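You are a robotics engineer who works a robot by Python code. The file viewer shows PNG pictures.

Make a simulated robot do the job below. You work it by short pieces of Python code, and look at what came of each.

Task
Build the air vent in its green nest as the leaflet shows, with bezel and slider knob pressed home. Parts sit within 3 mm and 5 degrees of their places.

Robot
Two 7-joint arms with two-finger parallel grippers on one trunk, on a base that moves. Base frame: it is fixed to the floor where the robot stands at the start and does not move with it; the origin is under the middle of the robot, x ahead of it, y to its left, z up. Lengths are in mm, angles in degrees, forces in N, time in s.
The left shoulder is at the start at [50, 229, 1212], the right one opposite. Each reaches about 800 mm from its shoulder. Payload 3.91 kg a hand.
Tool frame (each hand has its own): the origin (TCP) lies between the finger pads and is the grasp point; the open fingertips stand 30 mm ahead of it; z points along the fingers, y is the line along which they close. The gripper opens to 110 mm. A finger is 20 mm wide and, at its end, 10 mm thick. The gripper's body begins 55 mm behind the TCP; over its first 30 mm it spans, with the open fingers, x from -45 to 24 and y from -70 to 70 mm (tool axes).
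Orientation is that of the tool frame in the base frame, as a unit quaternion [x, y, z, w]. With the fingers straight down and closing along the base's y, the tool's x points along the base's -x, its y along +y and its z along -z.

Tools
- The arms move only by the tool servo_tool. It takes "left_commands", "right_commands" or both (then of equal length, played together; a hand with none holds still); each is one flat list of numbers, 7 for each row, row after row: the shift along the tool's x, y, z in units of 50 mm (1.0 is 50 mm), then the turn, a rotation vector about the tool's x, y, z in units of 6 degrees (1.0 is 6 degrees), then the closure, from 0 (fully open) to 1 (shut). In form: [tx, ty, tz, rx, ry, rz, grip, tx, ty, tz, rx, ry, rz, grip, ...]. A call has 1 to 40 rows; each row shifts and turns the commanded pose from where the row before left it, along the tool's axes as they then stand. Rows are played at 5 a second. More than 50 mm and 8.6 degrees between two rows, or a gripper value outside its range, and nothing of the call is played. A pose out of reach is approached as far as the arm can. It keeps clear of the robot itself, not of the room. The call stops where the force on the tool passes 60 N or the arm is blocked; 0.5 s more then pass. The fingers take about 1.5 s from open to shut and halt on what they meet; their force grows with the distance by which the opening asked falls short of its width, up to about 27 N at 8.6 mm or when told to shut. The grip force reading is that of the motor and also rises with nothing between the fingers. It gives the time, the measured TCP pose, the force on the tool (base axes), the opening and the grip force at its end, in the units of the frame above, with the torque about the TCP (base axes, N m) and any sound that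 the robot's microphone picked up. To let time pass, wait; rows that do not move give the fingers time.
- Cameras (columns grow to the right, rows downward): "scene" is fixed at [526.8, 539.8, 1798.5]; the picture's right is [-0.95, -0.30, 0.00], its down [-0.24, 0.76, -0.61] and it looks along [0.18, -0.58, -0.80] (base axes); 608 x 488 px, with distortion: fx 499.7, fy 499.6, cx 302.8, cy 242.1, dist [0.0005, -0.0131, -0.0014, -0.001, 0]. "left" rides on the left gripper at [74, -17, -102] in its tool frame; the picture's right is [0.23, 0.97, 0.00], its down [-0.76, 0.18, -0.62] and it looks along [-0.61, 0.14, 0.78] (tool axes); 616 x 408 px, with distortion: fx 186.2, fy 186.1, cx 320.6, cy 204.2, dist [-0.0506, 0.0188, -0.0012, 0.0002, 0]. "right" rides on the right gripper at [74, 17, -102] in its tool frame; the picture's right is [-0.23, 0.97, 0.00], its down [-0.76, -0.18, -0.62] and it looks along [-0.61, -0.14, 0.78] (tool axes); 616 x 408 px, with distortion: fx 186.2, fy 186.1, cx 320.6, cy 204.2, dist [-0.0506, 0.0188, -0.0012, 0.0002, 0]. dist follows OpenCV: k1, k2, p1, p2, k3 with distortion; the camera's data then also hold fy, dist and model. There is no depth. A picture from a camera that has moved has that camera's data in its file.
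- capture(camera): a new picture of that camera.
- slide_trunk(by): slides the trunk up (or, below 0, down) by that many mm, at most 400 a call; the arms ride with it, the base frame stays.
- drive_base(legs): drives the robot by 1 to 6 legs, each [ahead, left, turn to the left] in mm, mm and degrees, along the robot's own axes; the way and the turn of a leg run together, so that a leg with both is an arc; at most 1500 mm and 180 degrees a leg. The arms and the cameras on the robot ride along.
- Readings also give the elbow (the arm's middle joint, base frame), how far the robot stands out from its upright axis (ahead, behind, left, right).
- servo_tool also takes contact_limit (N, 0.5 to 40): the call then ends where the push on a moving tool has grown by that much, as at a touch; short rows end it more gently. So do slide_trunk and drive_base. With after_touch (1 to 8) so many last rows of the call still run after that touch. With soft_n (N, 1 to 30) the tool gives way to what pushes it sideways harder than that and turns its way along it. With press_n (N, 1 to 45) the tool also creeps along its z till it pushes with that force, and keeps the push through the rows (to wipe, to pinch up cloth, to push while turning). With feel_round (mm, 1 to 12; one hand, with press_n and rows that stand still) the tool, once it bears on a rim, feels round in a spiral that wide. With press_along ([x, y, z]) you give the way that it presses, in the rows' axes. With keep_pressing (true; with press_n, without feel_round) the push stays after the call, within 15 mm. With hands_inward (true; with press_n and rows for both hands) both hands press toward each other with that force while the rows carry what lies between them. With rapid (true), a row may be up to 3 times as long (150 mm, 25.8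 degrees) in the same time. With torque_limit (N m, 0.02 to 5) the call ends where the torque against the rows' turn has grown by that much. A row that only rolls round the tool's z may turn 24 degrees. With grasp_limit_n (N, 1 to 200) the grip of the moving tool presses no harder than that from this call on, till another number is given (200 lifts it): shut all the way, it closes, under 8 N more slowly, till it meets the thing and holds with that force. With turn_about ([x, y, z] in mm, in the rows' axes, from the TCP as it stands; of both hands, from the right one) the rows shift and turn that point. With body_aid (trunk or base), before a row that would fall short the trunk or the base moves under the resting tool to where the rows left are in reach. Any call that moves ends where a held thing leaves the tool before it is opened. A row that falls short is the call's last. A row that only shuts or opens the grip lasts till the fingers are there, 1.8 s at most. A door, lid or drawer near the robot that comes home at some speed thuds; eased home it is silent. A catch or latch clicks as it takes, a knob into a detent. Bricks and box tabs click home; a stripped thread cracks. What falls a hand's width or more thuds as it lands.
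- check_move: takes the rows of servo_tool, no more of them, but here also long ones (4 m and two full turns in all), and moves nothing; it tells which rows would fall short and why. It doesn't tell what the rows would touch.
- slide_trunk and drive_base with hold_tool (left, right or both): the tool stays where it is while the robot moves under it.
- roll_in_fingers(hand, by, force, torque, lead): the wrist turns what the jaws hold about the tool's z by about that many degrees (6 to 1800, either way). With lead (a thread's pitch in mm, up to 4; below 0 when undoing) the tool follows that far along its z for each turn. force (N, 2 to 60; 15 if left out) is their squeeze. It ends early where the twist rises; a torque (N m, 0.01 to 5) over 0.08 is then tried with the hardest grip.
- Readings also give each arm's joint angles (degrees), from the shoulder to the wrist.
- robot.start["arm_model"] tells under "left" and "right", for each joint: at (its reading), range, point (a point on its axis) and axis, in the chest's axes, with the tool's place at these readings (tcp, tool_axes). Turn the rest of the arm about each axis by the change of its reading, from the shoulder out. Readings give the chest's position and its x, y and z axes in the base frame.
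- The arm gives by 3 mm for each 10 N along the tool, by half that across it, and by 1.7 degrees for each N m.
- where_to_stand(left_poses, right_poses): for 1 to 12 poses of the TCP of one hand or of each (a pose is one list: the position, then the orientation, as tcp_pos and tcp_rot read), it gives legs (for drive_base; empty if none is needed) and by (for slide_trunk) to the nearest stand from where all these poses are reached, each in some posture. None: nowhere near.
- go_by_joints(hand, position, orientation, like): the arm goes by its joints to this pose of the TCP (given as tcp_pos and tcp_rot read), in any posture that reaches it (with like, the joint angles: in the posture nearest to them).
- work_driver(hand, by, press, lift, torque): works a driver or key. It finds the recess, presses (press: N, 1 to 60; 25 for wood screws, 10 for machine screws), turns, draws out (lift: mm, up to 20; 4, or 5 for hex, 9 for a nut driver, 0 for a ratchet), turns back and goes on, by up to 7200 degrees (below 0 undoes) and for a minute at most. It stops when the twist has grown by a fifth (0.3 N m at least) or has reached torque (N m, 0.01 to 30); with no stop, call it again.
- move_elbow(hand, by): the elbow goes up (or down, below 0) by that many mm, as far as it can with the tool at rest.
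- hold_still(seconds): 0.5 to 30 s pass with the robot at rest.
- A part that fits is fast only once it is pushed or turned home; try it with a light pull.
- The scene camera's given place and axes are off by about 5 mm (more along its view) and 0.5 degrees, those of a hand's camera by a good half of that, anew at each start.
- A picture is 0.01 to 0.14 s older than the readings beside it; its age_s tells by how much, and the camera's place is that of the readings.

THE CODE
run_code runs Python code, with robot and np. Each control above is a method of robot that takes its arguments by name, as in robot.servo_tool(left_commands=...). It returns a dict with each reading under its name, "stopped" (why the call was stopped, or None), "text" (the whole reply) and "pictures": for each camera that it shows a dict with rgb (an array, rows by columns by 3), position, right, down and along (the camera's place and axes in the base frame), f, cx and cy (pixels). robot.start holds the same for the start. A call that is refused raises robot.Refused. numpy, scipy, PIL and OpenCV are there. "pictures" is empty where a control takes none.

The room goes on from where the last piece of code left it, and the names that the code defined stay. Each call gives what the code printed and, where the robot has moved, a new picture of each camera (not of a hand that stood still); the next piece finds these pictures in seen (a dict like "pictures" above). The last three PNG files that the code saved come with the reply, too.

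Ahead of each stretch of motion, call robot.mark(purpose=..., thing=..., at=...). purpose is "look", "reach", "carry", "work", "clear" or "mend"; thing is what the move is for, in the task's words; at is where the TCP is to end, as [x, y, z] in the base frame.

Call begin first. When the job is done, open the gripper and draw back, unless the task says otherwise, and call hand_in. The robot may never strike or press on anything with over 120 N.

Request:
begin()

```text
The code runs in /workdir/runs/start0.
time: 0.0
left_tcp_pos: [461.4, 10.4, 1191.8]
left_tcp_rot: [-0.001, 1.0, -0.001, 0.0]
left_wrist_force: [0.1, 0.1, -0.1]
left_moment: [0.0, -0.01, -0.04]
left_finger_gap: 110.0
left_grip_force: 0.0
left_joint angles: [113.5, 12.7, -91.5, 79.3, -68.1, 97.7, -112.2]
left_elbow: [329.9, 276.7, 1333.4]
right_tcp_pos: [281.4, -306.7, 1094.3]
right_tcp_rot: [0.001, 1.0, 0.0, 0.0]
right_wrist_force: [-0.7, 0.6, -0.1]
right_moment: [-0.02, 0.02, -0.01]
right_finger_gap: 110.1
right_grip_force: 0.1
right_joint angles: [-15.6, 99.9, 29.8, 138.3, -73.3, 92.0, -127.5]
right_elbow: [85.6, -532.7, 1267.2]
trunk travel left (down, up): [-432.0, 71.0]
robot x, y, heading: [-0.2, -1.4, -0.0]
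stands out: [506.0, 295.0, 337.0, 600.0]
chest position: [-0.9, 0.2, 1213.7]
chest axes: [[1.0, 0.0, 0.0], [0.0, 1.0, 0.0], [0.0, 0.0, 1.0]]
at 0 s; pictures: scene, right, left
```

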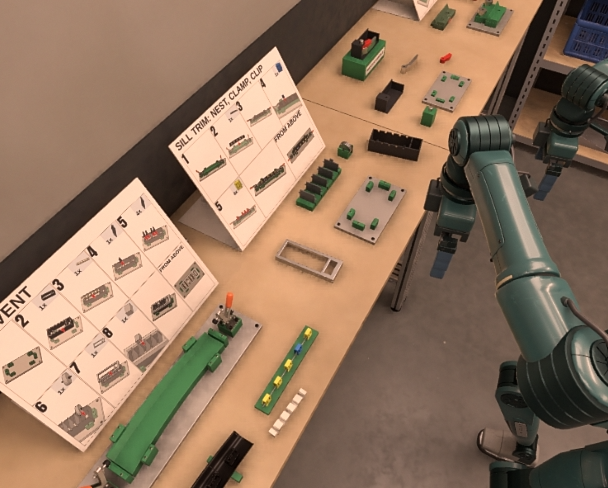

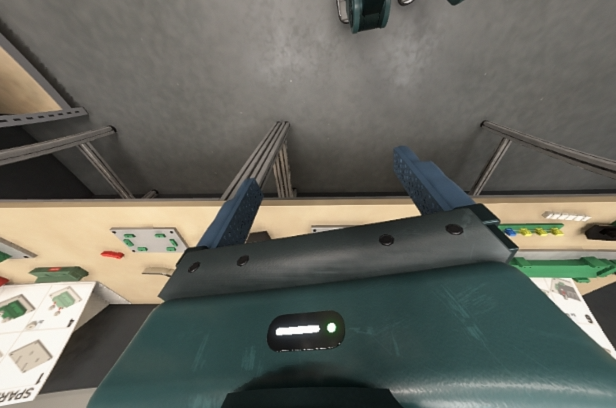

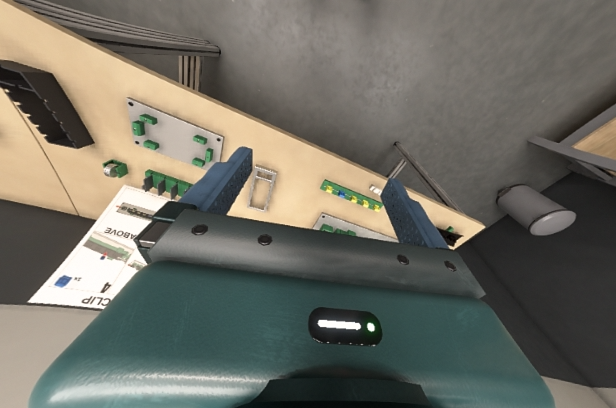

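```python
from PIL import Image
import cv2
print(robot.start.keys())
for k,p in robot.start['pictures'].items():
    print(k,{a:(b if a!='rgb' else b.shape) for a,b in p.items()})
print(robot.start['arm_model'])
def crop(p,box,s,name):
    im=Image.fromarray(p['rgb']).crop(box); im=im.resize((int(im.width*s),int(im.height*s)),Image.LANCZOS); im.save(name)
P0=robot.start['pictures']
crop(P0['scene'],(0,170,230,460),4.5,'a.png')
crop(P0['scene'],(260,110,440,300),6,'b.png')
crop(P0['scene'],(320,0,540,140),5,'c.png')
```

```text
dict_keys(['stopped', 'text', 'time', 'left_tcp_pos', 'left_tcp_rot', 'left_wrist_force', 'left_moment', 'left_finger_gap', 'left_grip_force', 'left_joint angles', 'left_elbow', 'right_tcp_pos', 'right_tcp_rot', 'right_wrist_force', 'right_moment', 'right_finger_gap', 'right_grip_force', 'right_joint angles', 'right_elbow', 'trunk travel left (down, up)', 'robot x, y, heading', 'stands out', 'chest position', 'chest axes', 'pictures', 'arm_model'])
scene {'position': array([ 526.8,  539.8, 1798.5]), 'right': array([-0.9545, -0.2983,  0.    ]), 'down': array([-0.2374,  0.7596, -0.6055]), 'along': array([ 0.1806, -0.578 , -0.7958]), 'f': 499.7, 'cx': 302.8, 'cy': 242.1, 'fy': 499.6, 'dist': array([ 0.0005, -0.0131, -0.0014, -0.001 ,  0.    ]), 'model': 'radial', 'age_s': 0.059, 'rgb': (488, 608, 3)}
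right {'position': array([ 207.2, -291.2, 1196.7]), 'right': array([ 2.284e-01,  9.735e-01, -3.000e-04]), 'down': array([ 0.7618, -0.1785,  0.6227]), 'along': array([ 0.6062, -0.1426, -0.7825]), 'f': 186.2, 'cx': 320.6, 'cy': 204.2, 'fy': 186.1, 'dist': array([-0.0506,  0.0188, -0.0012,  0.0002,  0.    ]), 'model': 'radial', 'age_s': 0.026, 'rgb': (408, 616, 3)}
left {'position': array([ 387. ,   -7.3, 1294.1]), 'right': array([-2.280e-01,  9.737e-01,  4.000e-04]), 'down': array([0.761 , 0.1779, 0.6239]), 'along': array([ 0.6074,  0.1425, -0.7815]), 'f': 186.2, 'cx': 320.6, 'cy': 204.2, 'fy': 186.1, 'dist': array([-0.0506,  0.0188, -0.0012,  0.0002,  0.    ]), 'model': 'radial', 'age_s': 0.042, 'rgb': (408, 616, 3)}
{'left': {'at': [113.47, 12.67, -91.51, 79.26, -68.1, 97.73, -112.23], 'range': [[-66.0, 170.0], [-23.0, 147.0], [-147.0, 147.0], [2.0, 144.0], [-164.0, 164.0], [-115.0, 115.0], [-172.0, 172.0]], 'point': [[50.0, 164.6, 0.0], [50.0, 229.0, 0.0], [133.2, 249.4, 36.1], [331.7, 277.5, 121.7], [384.4, 197.4, 142.0], [460.8, 10.2, 169.5], [460.9, 10.2, 114.5]], 'axis': [[0.0, -1.0, 0.0], [-0.3983, 0.0, 0.9173], [-0.8949, -0.2193, -0.3886], [0.3929, 0.0257, -0.9192], [-0.3746, 0.9174, -0.1345], [0.9258, 0.3781, 0.0004], [-0.0003, -0.0003, 1.0]], 'slides': [False, False, False, False, False, False, False], 'tcp': [460.9, 10.3, -20.5], 'tool_axes': [[-1.0, 0.0002, -0.0003], [0.0002, 1.0, 0.0003], [0.0003, 0.0003, -1.0]]}, 'right': {'at': [-15.6, 99.91, 29.77, 138.28, -73.29, 91.97, -127.49], 'range': [[-66.0, 170.0], [-23.0, 147.0], [-147.0, 147.0], [2.0, 144.0], [-164.0, 164.0], [-115.0, 115.0], [-172.0, 172.0]], 'point': [[50.0, -164.6, 0.0], [50.0, -229.0, 0.0], [54.3, -320.6, 15.4], [83.7, -532.7, 56.1], [157.3, -468.5, 65.2], [281.6, -306.9, 72.2], [281.6, -306.9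, 17.2]], 'axis': [[0.0, -1.0, 0.0], [-0.9631, 0.0, 0.269], [0.0463, -0.9851, 0.1657], [-0.2482, 0.1494, 0.9571], [0.6093, 0.7922, 0.0344], [-0.7926, 0.6097, -0.0003], [0.0002, -0.0002, -1.0]], 'slides': [False, False, False, False, False, False, False], 'tcp': [281.6, -306.9, -117.8], 'tool_axes': [[-1.0, 0.0014, -0.0002], [0.0014, 1.0, -0.0002], [0.0002, -0.0002, -1.0]]}}
at 0 s; pictures: a.png, b.png, c.png
```

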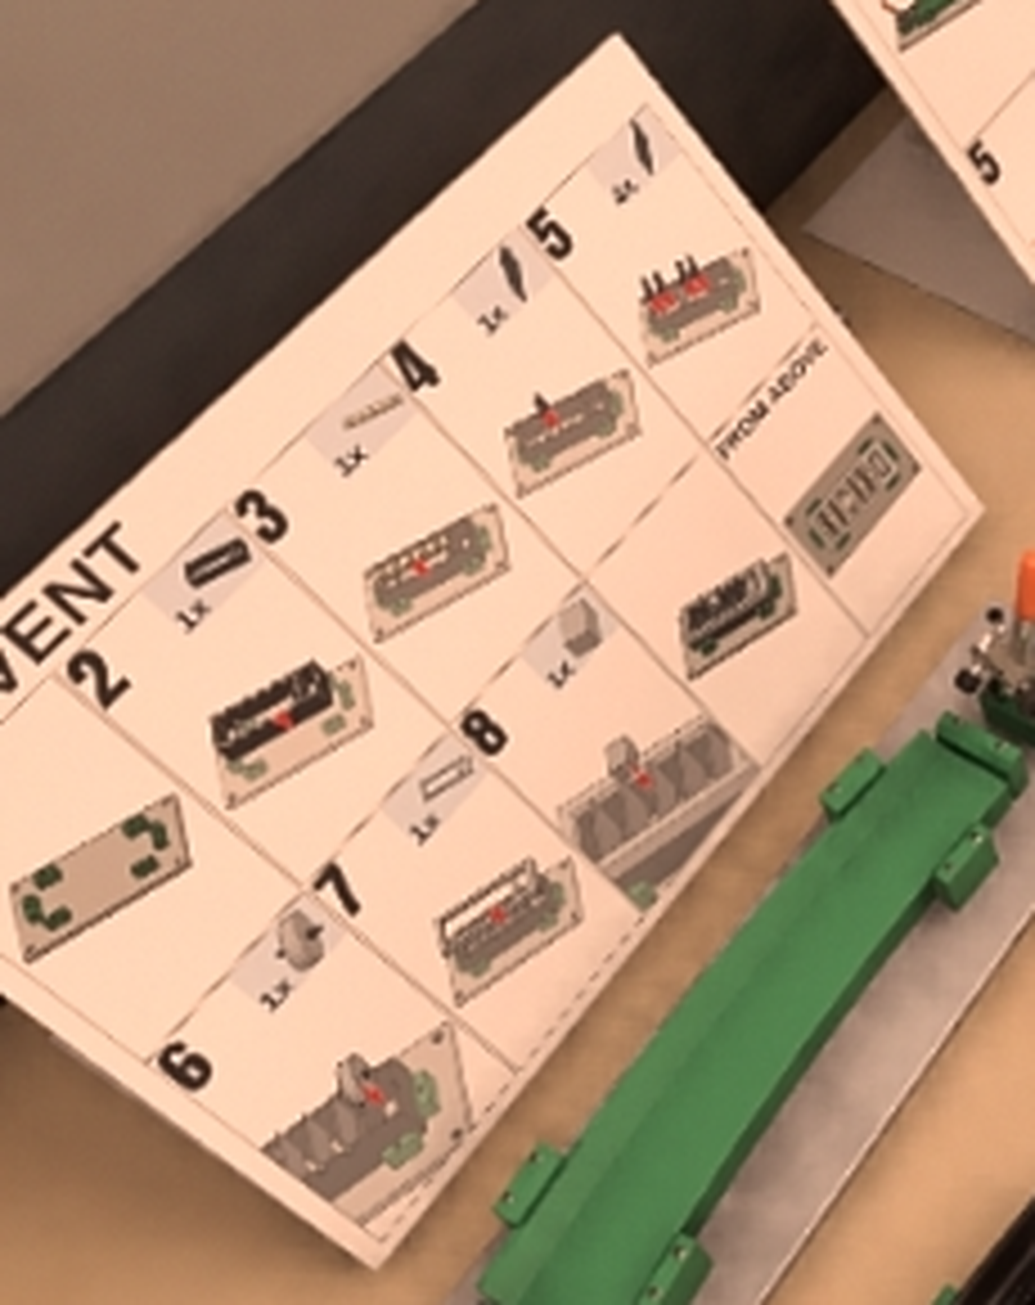

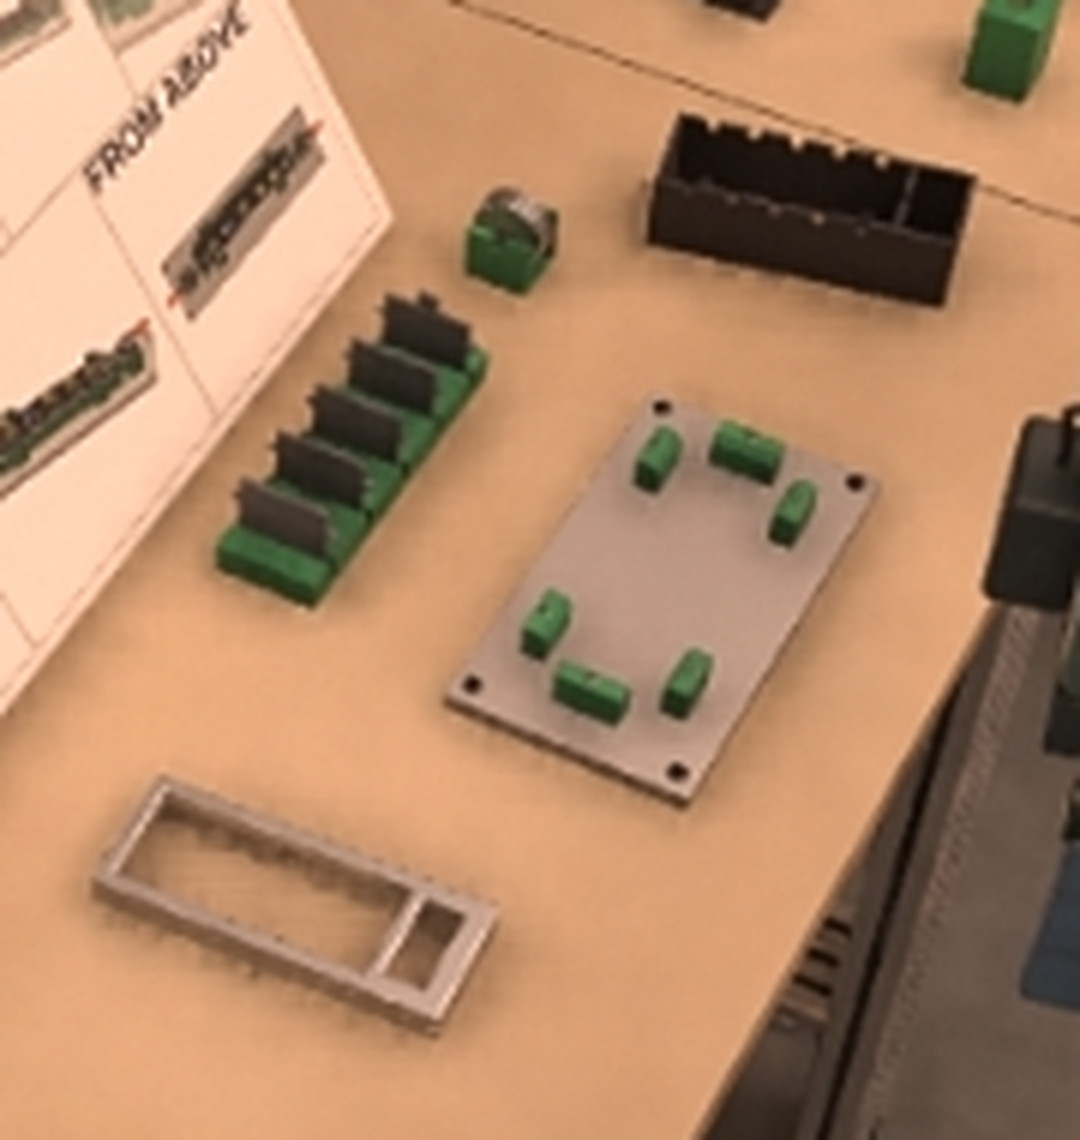

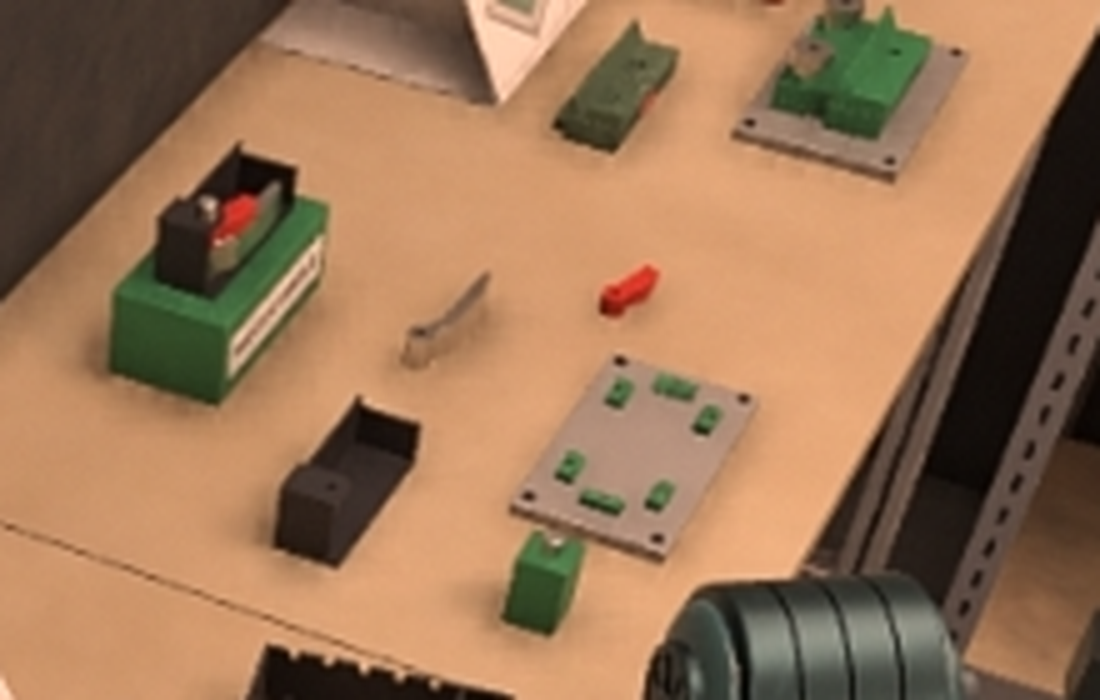

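```python
from scipy.spatial.transform import Rotation as R
def avg(cam,n=8):
    ps=[robot.capture(camera=cam) for i in range(n)]
    p=dict(ps[0]['pictures'][cam]); 
    p['f32']=np.mean([q['pictures'][cam]['rgb'].astype(np.float32) for q in ps],0)
    p['rgb']=np.clip(p['f32']+.5,0,255).astype(np.uint8)
    return p
def Kof(p): return np.array([[p['f'],0,p['cx']],[0,p['fy'],p['cy']],[0,0,1]])
def Rof(p): return np.stack([p['right'],p['down'],p['along']],1)
def ray(p,uv):
    uv=np.array(uv,float).reshape(-1,1,2)
    n=cv2.undistortPointsIter(uv,Kof(p),np.array(p['dist']),None,None,(3,50,1e-9)).reshape(-1,2)
    d=np.c_[n,np.ones(len(n))]@Rof(p).T
    return d/np.linalg.norm(d,axis=1,keepdims=True)
def onz(p,uv,z):
    d=ray(p,uv); t=(z-p['position'][2])/d[:,2]
    return p['position']+d*t[:,None]
def proj(p,X):
    X=(np.array(X,float).reshape(-1,3)-p['position'])@Rof(p)
    x=X[:,0]/X[:,2]; y=X[:,1]/X[:,2]; k1,k2,p1,p2,k3=p['dist']; r2=x*x+y*y
    k=1+k1*r2+k2*r2*r2+k3*r2**3
    xd=x*k+2*p1*x*y+p2*(r2+2*x*x); yd=y*k+p1*(r2+2*y*y)+2*p2*x*y
    return np.c_[p['f']*xd+p['cx'],p['fy']*yd+p['cy']]
def tri(obs):
    A=np.zeros((3,3));b=np.zeros(3)
    for p,uv in obs:
        d=ray(p,uv)[0];M=np.eye(3)-np.outer(d,d);A+=M;b+=M@p['position']
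    X=np.linalg.solve(A,b)
    return X,[np.round(proj(p,X)[0]-uv,1) for p,uv in obs]
np.set_printoptions(precision=1,suppress=True,linewidth=160)
S=avg('scene',12);L=avg('left',6);Rr=avg('right',6)
print(robot.capture(camera='scene')['text'])
crop(S,(0,170,230,460),4.5,'a.png')
crop(L,(0,40,300,310),4,'b.png')
crop(S,(180,270,350,488),5,'c.png')
```

```text
taken
at 0 s; pictures: a.png, b.png, c.png
```

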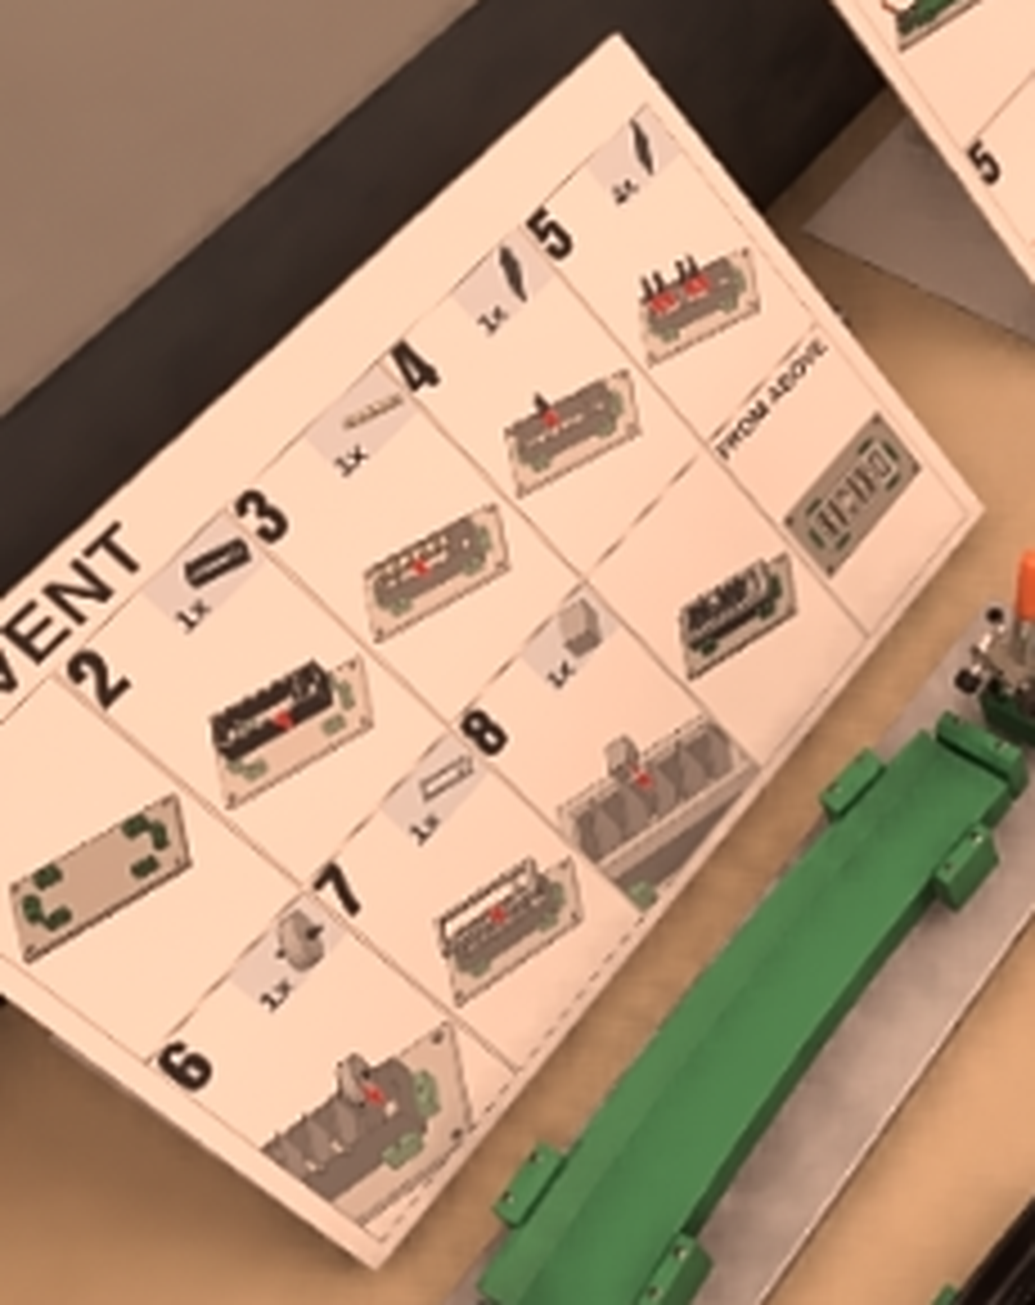

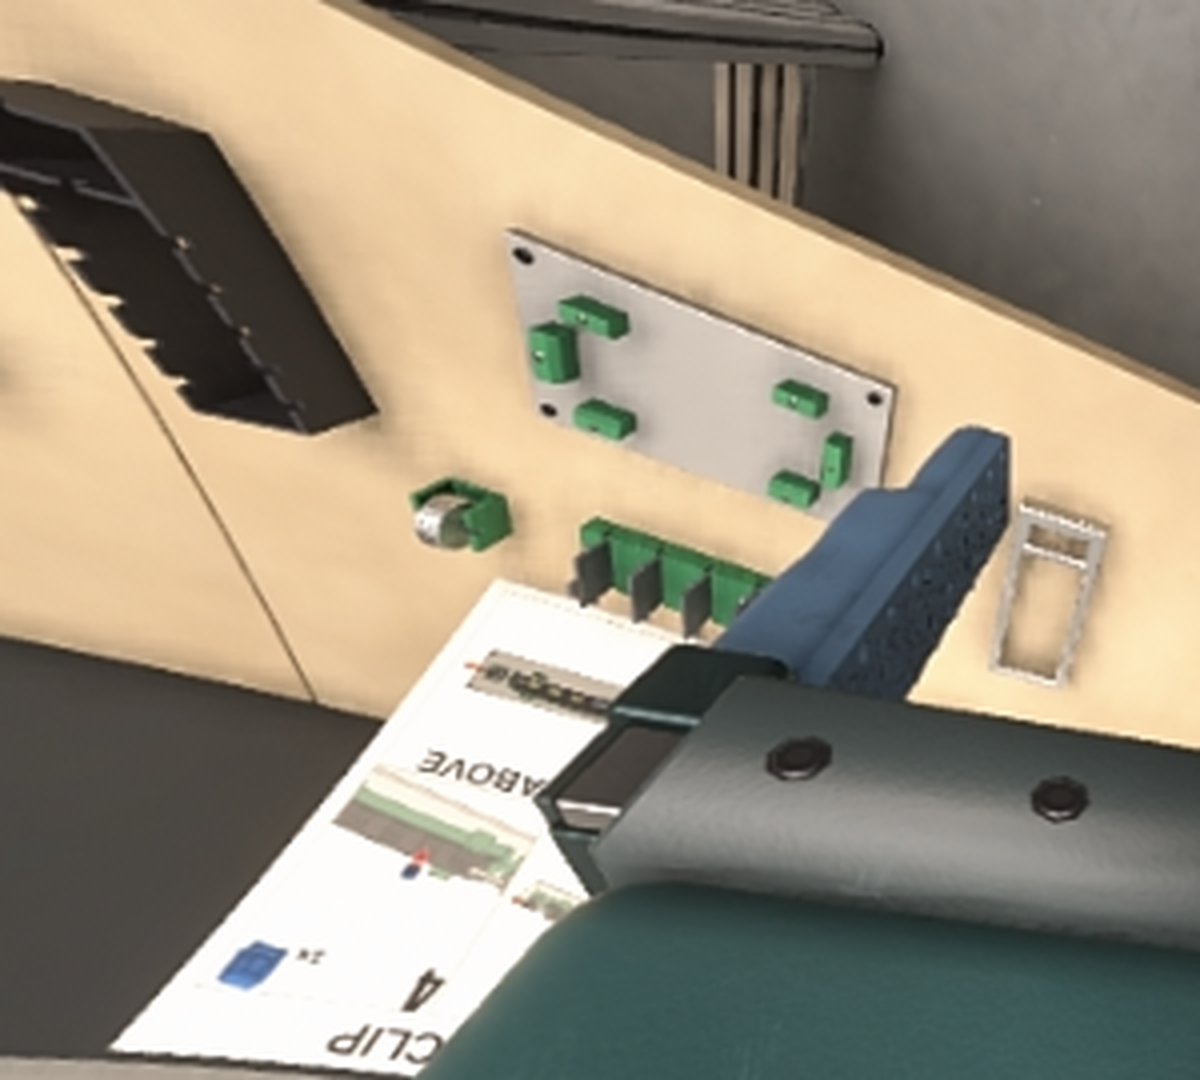

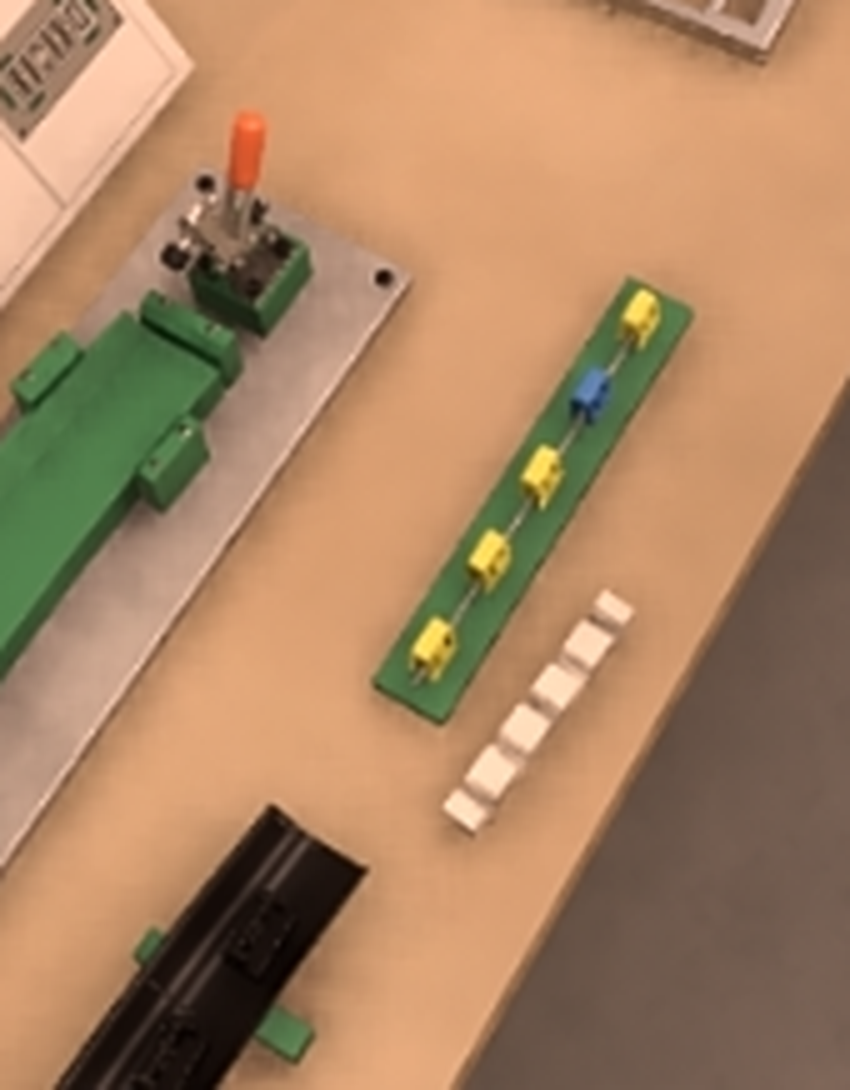

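```python
def s_(x,y): return (260+x/6-.5,110+y/6-.5)
def l_(x,y): return (x/4-.5,40+y/4-.5)
for a,b in [((855,482),(522,256)),((661,407),(548,410)),((678,771),(875,398)),((945,303),(207,133)),((648,243),(378,411)),((493,912),(1022,505)),((95,880),(1063,683))]:
    print(tri([(S,s_(*a)),(L,l_(*b))]))
def ortho(p,x0,x1,y0,y1,z,s,name=None,grid=50):
    # picture: up = +x, left = +y
    xs=np.arange(x1,x0,-1/s); ys=np.arange(y1,y0,-1/s)
    Y,X=np.meshgrid(ys,xs)
    uv=proj(p,np.c_[X.ravel(),Y.ravel(),np.full(X.size,z)]).astype(np.float32)
    im=cv2.remap(p['rgb'],uv[:,0].reshape(X.shape),uv[:,1].reshape(X.shape),cv2.INTER_CUBIC)
    if grid:
        for x in np.arange(np.ceil(x0/grid)*grid,x1,grid):
            r=int(round((x1-x)*s)); cv2.line(im,(0,r),(12,r),(0,0,255),1); cv2.putText(im,str(int(x)),(14,r+4),0,.4,(0,0,255),1)
            for y in np.arange(np.ceil(y0/grid)*grid,y1,grid):
                cv2.drawMarker(im,(int(round((y1-y)*s)),r),(0,160,255),0,5,1)
        for y in np.arange(np.ceil(y0/grid)*grid,y1,grid):
            c=int(round((y1-y)*s)); cv2.line(im,(c,0),(c,12),(0,0,255),1); cv2.putText(im,str(int(y)),(c-12,24),0,.4,(0,0,255),1)
    if name: Image.fromarray(im).save(name)
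    return im
# leaflet rectification
src=np.array([(617,33),(985,512),(377,1270),(55,672)],float)
src=np.array([(646,104),(962,512),(371,1226),(240,484)],float)
```

```text
(array([ 547.8, -380.9,  862. ]), [array([ 0.1, -1.3]), array([ 1.9, -0.2])])
(array([ 636.7, -400.4,  861.3]), [array([ 0.1, -1.2]), array([ 1.6, -0.3])])
(array([ 587. , -207.9,  857.1]), [array([-0.3, -1. ]), array([ 0.9, -0.6])])
(array([ 528.5, -498.3,  862.6]), [array([ 0.2, -0.5]), array([1.4, 0.3])])
(array([ 665.9, -507.6,  854.7]), [array([ 0.3, -1. ]), array([ 1.7, -0. ])])
(array([ 640.3, -121.2,  854.8]), [array([-0.4, -1. ]), array([ 0.7, -0.6])])
(array([790.4, -88.7, 854.5]), [array([-0.1, -0.5]), array([ 0.3, -0.2])])
at 0 s; pictures: none, as the robot has not moved
```

```python
ortho(S,380,1050,-800,450,852,1.2,'a.png')
ortho(L,380,1050,-800,450,852,1.2,'b.png')
src=np.array([(646,104),(962,512),(371,1226),(148,1060)],float)/4.5+[-.5,170-.5]
dst=np.array([(1550,150),(1550,850),(50,850),(50,500)],float)
H=cv2.getPerspectiveTransform(src.astype(np.float32),dst.astype(np.float32))
Image.fromarray(cv2.warpPerspective(S['rgb'],H,(1600,900),flags=cv2.INTER_LANCZOS4)).save('c.png')
```

```text
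at 0 s; pictures: a.png, b.png, c.png
```

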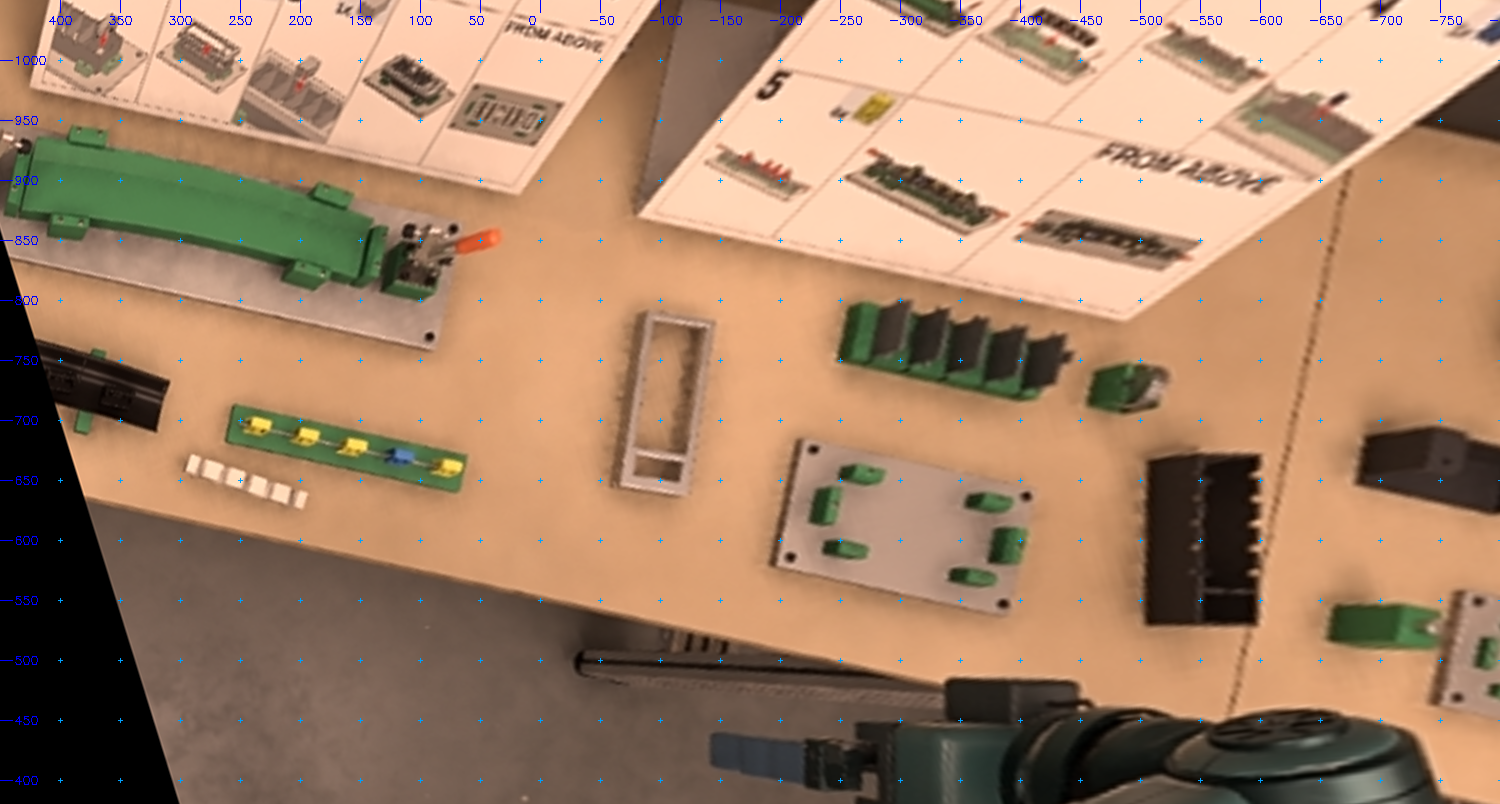

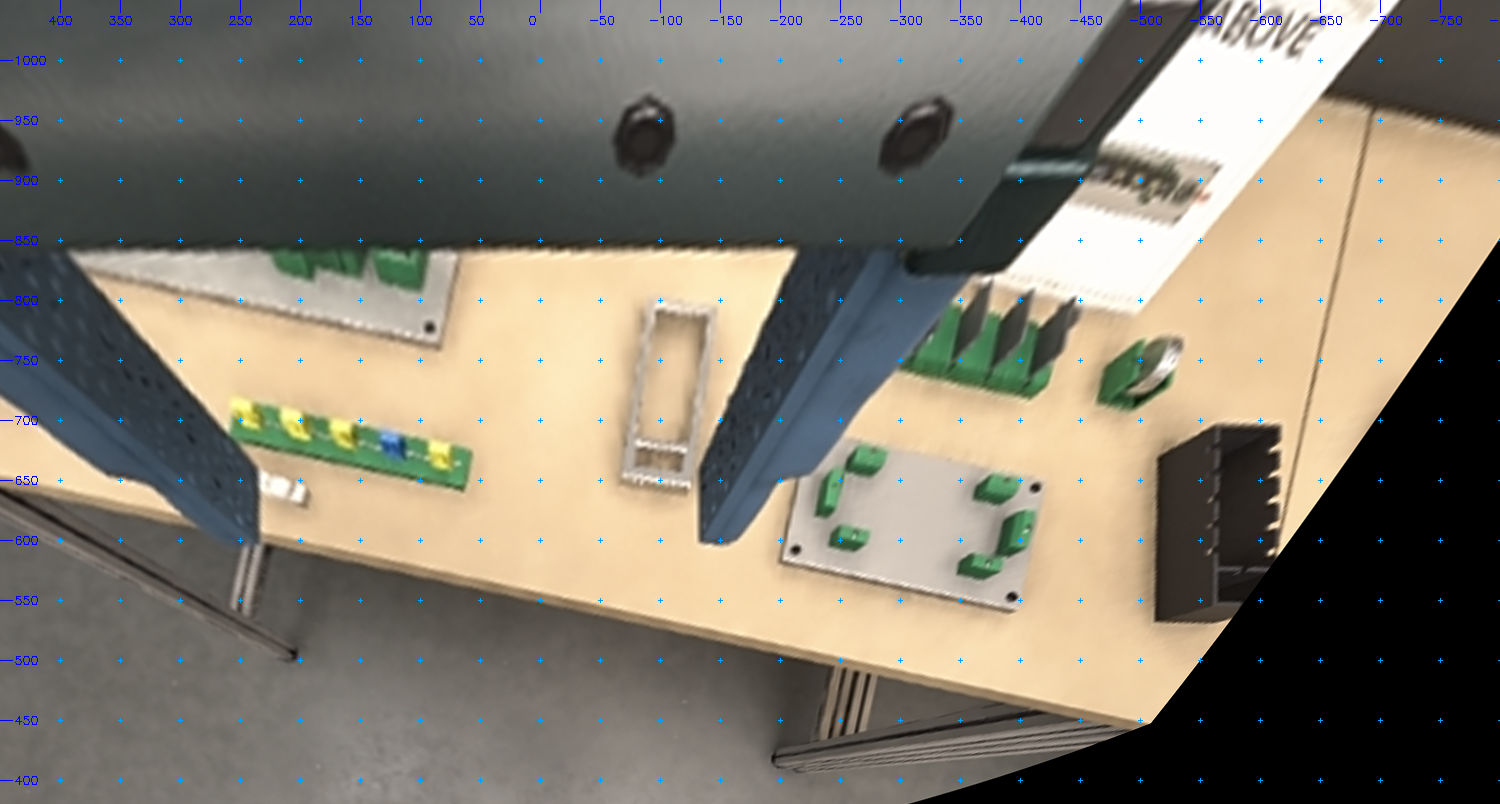

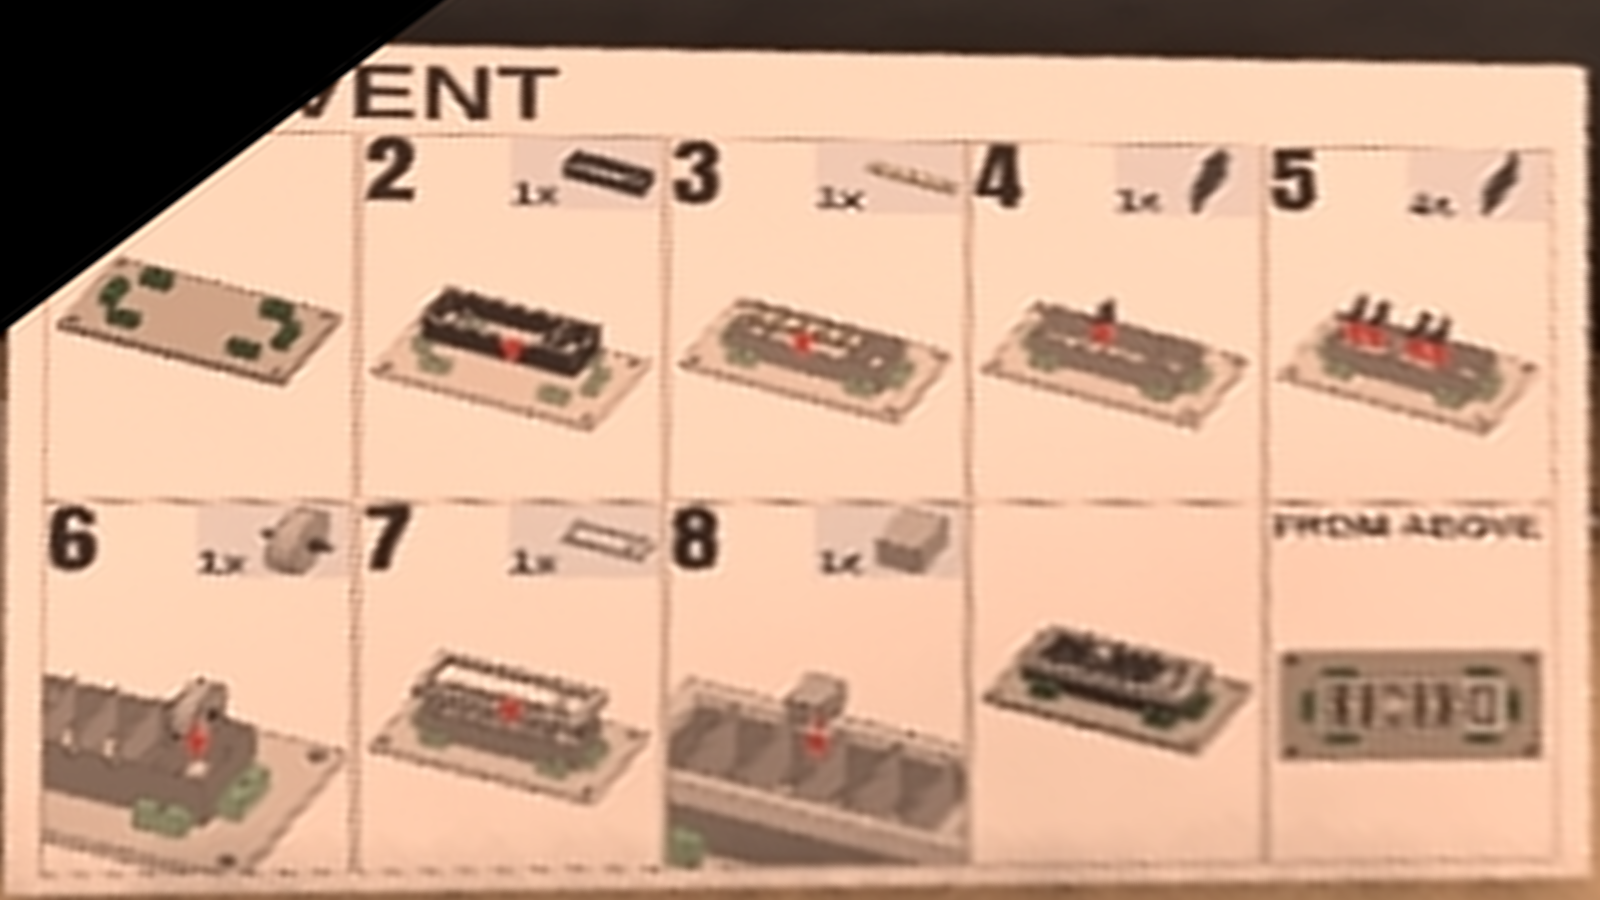

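```python
crop(Rr,(0,0,616,408),2.4,'a.png')
crop(S,(360,200,608,488),4,'b.png')
crop(L,(0,0,616,408),2.4,'c.png')
print(onz(Rr,[(284,122),(110,129),(484,124),(365,28),(400,3),(455,3)],0))
print(onz(S,[(395,310),(478,440)],0))
def Rdown(yaw):  # fingers down; yaw 0 = default
    return R.from_euler('z',yaw,degrees=True)*R.from_quat([0,1,0,0])
def pose(p,yaw): return list(map(float,p))+list(Rdown(yaw).as_quat())
print(robot.where_to_stand(left_poses=[pose((650,245,885),78),pose((612,-295,895),-102),pose((650,245,885),-102)],right_poses=[pose((600,-528,900),0),pose((612,-303,900),78),pose((770,-270,910),-12),pose((770,-270,990),-12),pose((612,-303,920),-12),pose((715,-100,885),-12),pose((530,-670,930),-12)]))
```

```text
[[  456.9  -580.6     0. ]
 [  232.7 -1678.7     0. ]
 [  744.3   632.8     0. ]
 [  138.3   -58.4     0. ]
 [   92.1   101.4     0. ]
 [  150.7   340.3     0. ]]
[[ 469.4 -545.     0. ]
 [  93.7 -121.2    0. ]]
{'stopped': None, 'text': 'legs: [[300.0, -150.0, 0.0]]\nby: 0.0', 'legs': [[300.0, -150.0, 0.0]], 'by': 0.0, 'pictures': {}}
at 0 s; pictures: scene, a.png, b.png, c.png
```

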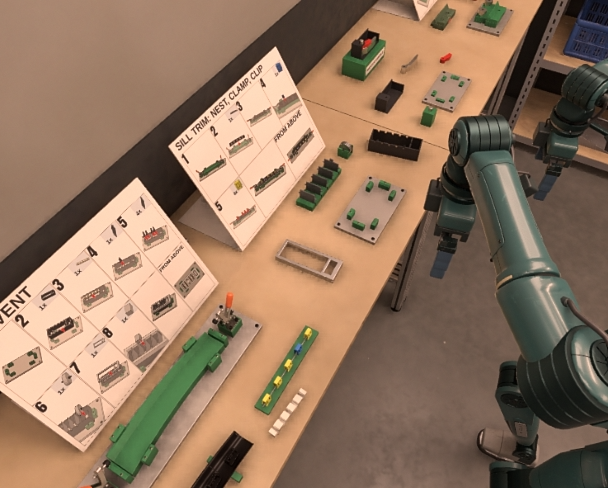

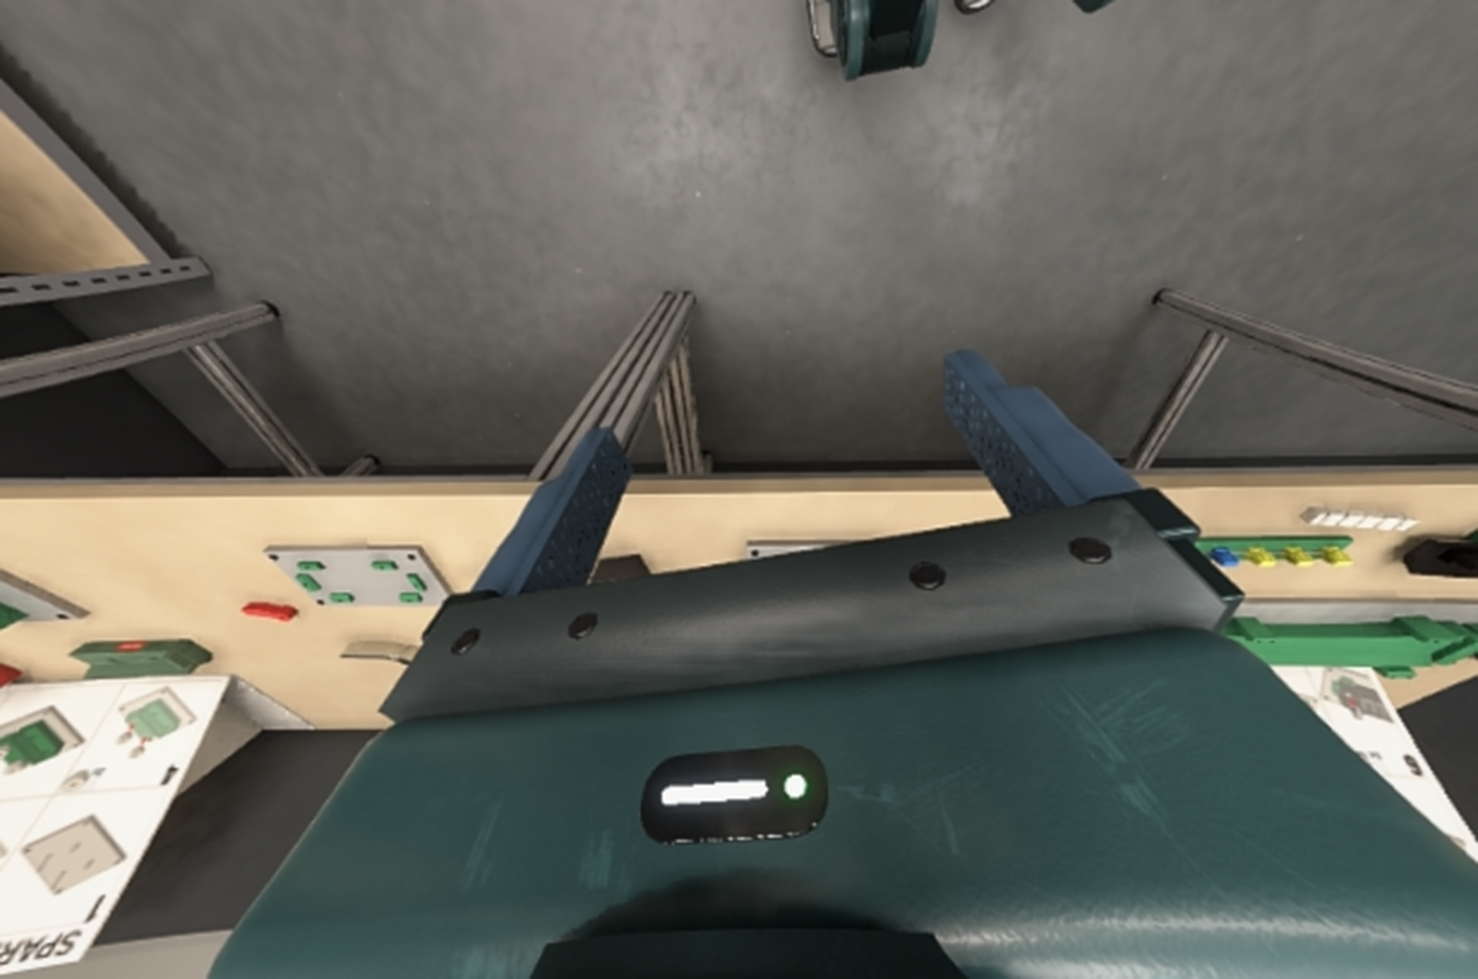

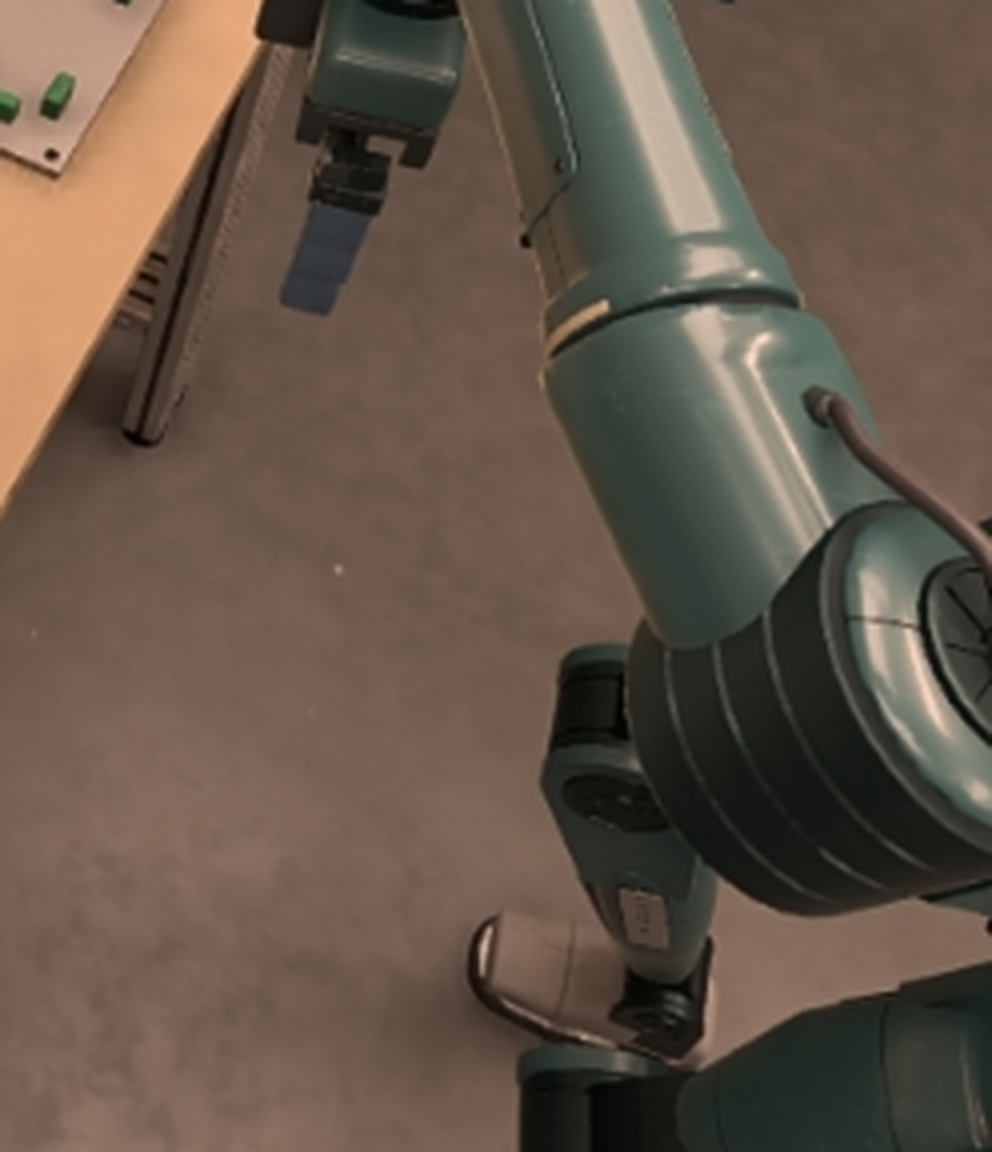

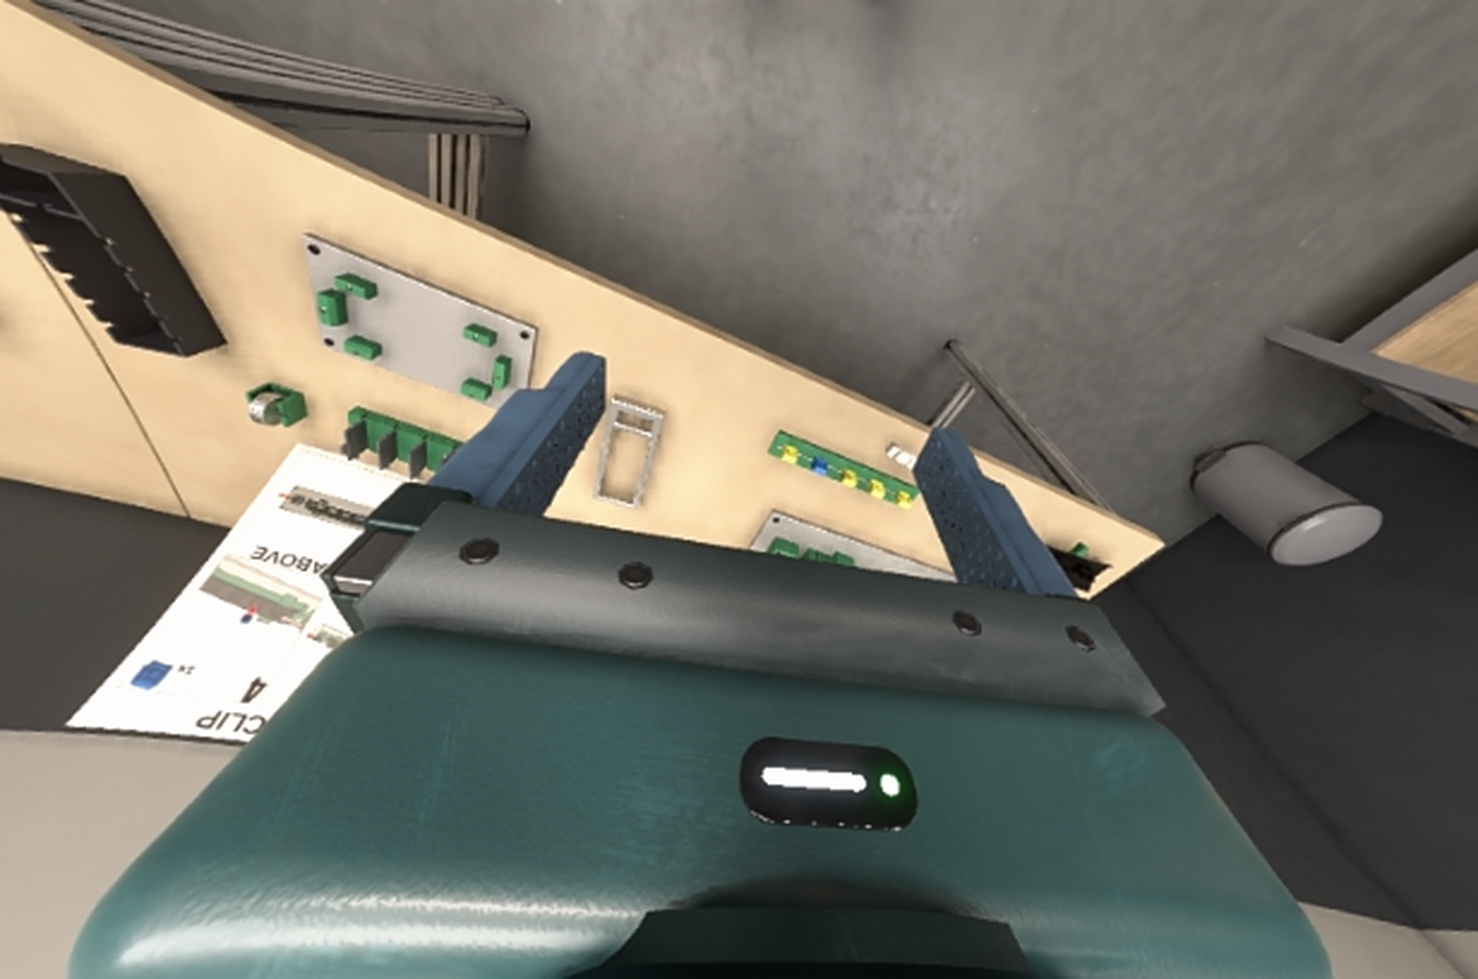

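```python
robot.mark(purpose='reach',thing='vent housing',at=[480,-588,1094])
r=robot.drive_base(legs=[[290,-201,-12]])
print(r['text'])
```

```text
time: 2.8
left_tcp_pos: [717.0, -322.4, 1191.5]
left_tcp_rot: [0.104, 0.995, 0.0, 0.001]
left_wrist_force: [-0.4, 0.2, 1.1]
left_moment: [0.0, 0.04, 0.01]
left_finger_gap: 110.0
left_grip_force: 0.0
left_joint angles: [113.5, 12.7, -91.5, 79.3, -68.1, 97.7, -112.2]
left_elbow: [644.3, -32.2, 1334.1]
right_tcp_pos: [476.6, -594.8, 1093.8]
right_tcp_rot: [0.104, 0.995, 0.0, 0.0]
right_wrist_force: [1.2, 1.0, -0.4]
right_moment: [-0.02, 0.0, 0.0]
right_finger_gap: 110.1
right_grip_force: 0.0
right_joint angles: [-15.6, 99.9, 29.8, 138.3, -73.3, 92.0, -127.5]
right_elbow: [233.8, -773.0, 1269.7]
trunk travel left (down, up): [-432.0, 71.0]
robot x, y, heading: [264.8, -238.4, -11.9]
stands out: [506.0, 295.0, 336.0, 600.0]
chest position: [264.0, -237.1, 1213.4]
chest axes: [[0.9784, -0.2067, -0.0004], [0.2067, 0.9784, 0.0003], [0.0003, -0.0003, 1.0]]
at 3 s; pictures: scene, right, left
```

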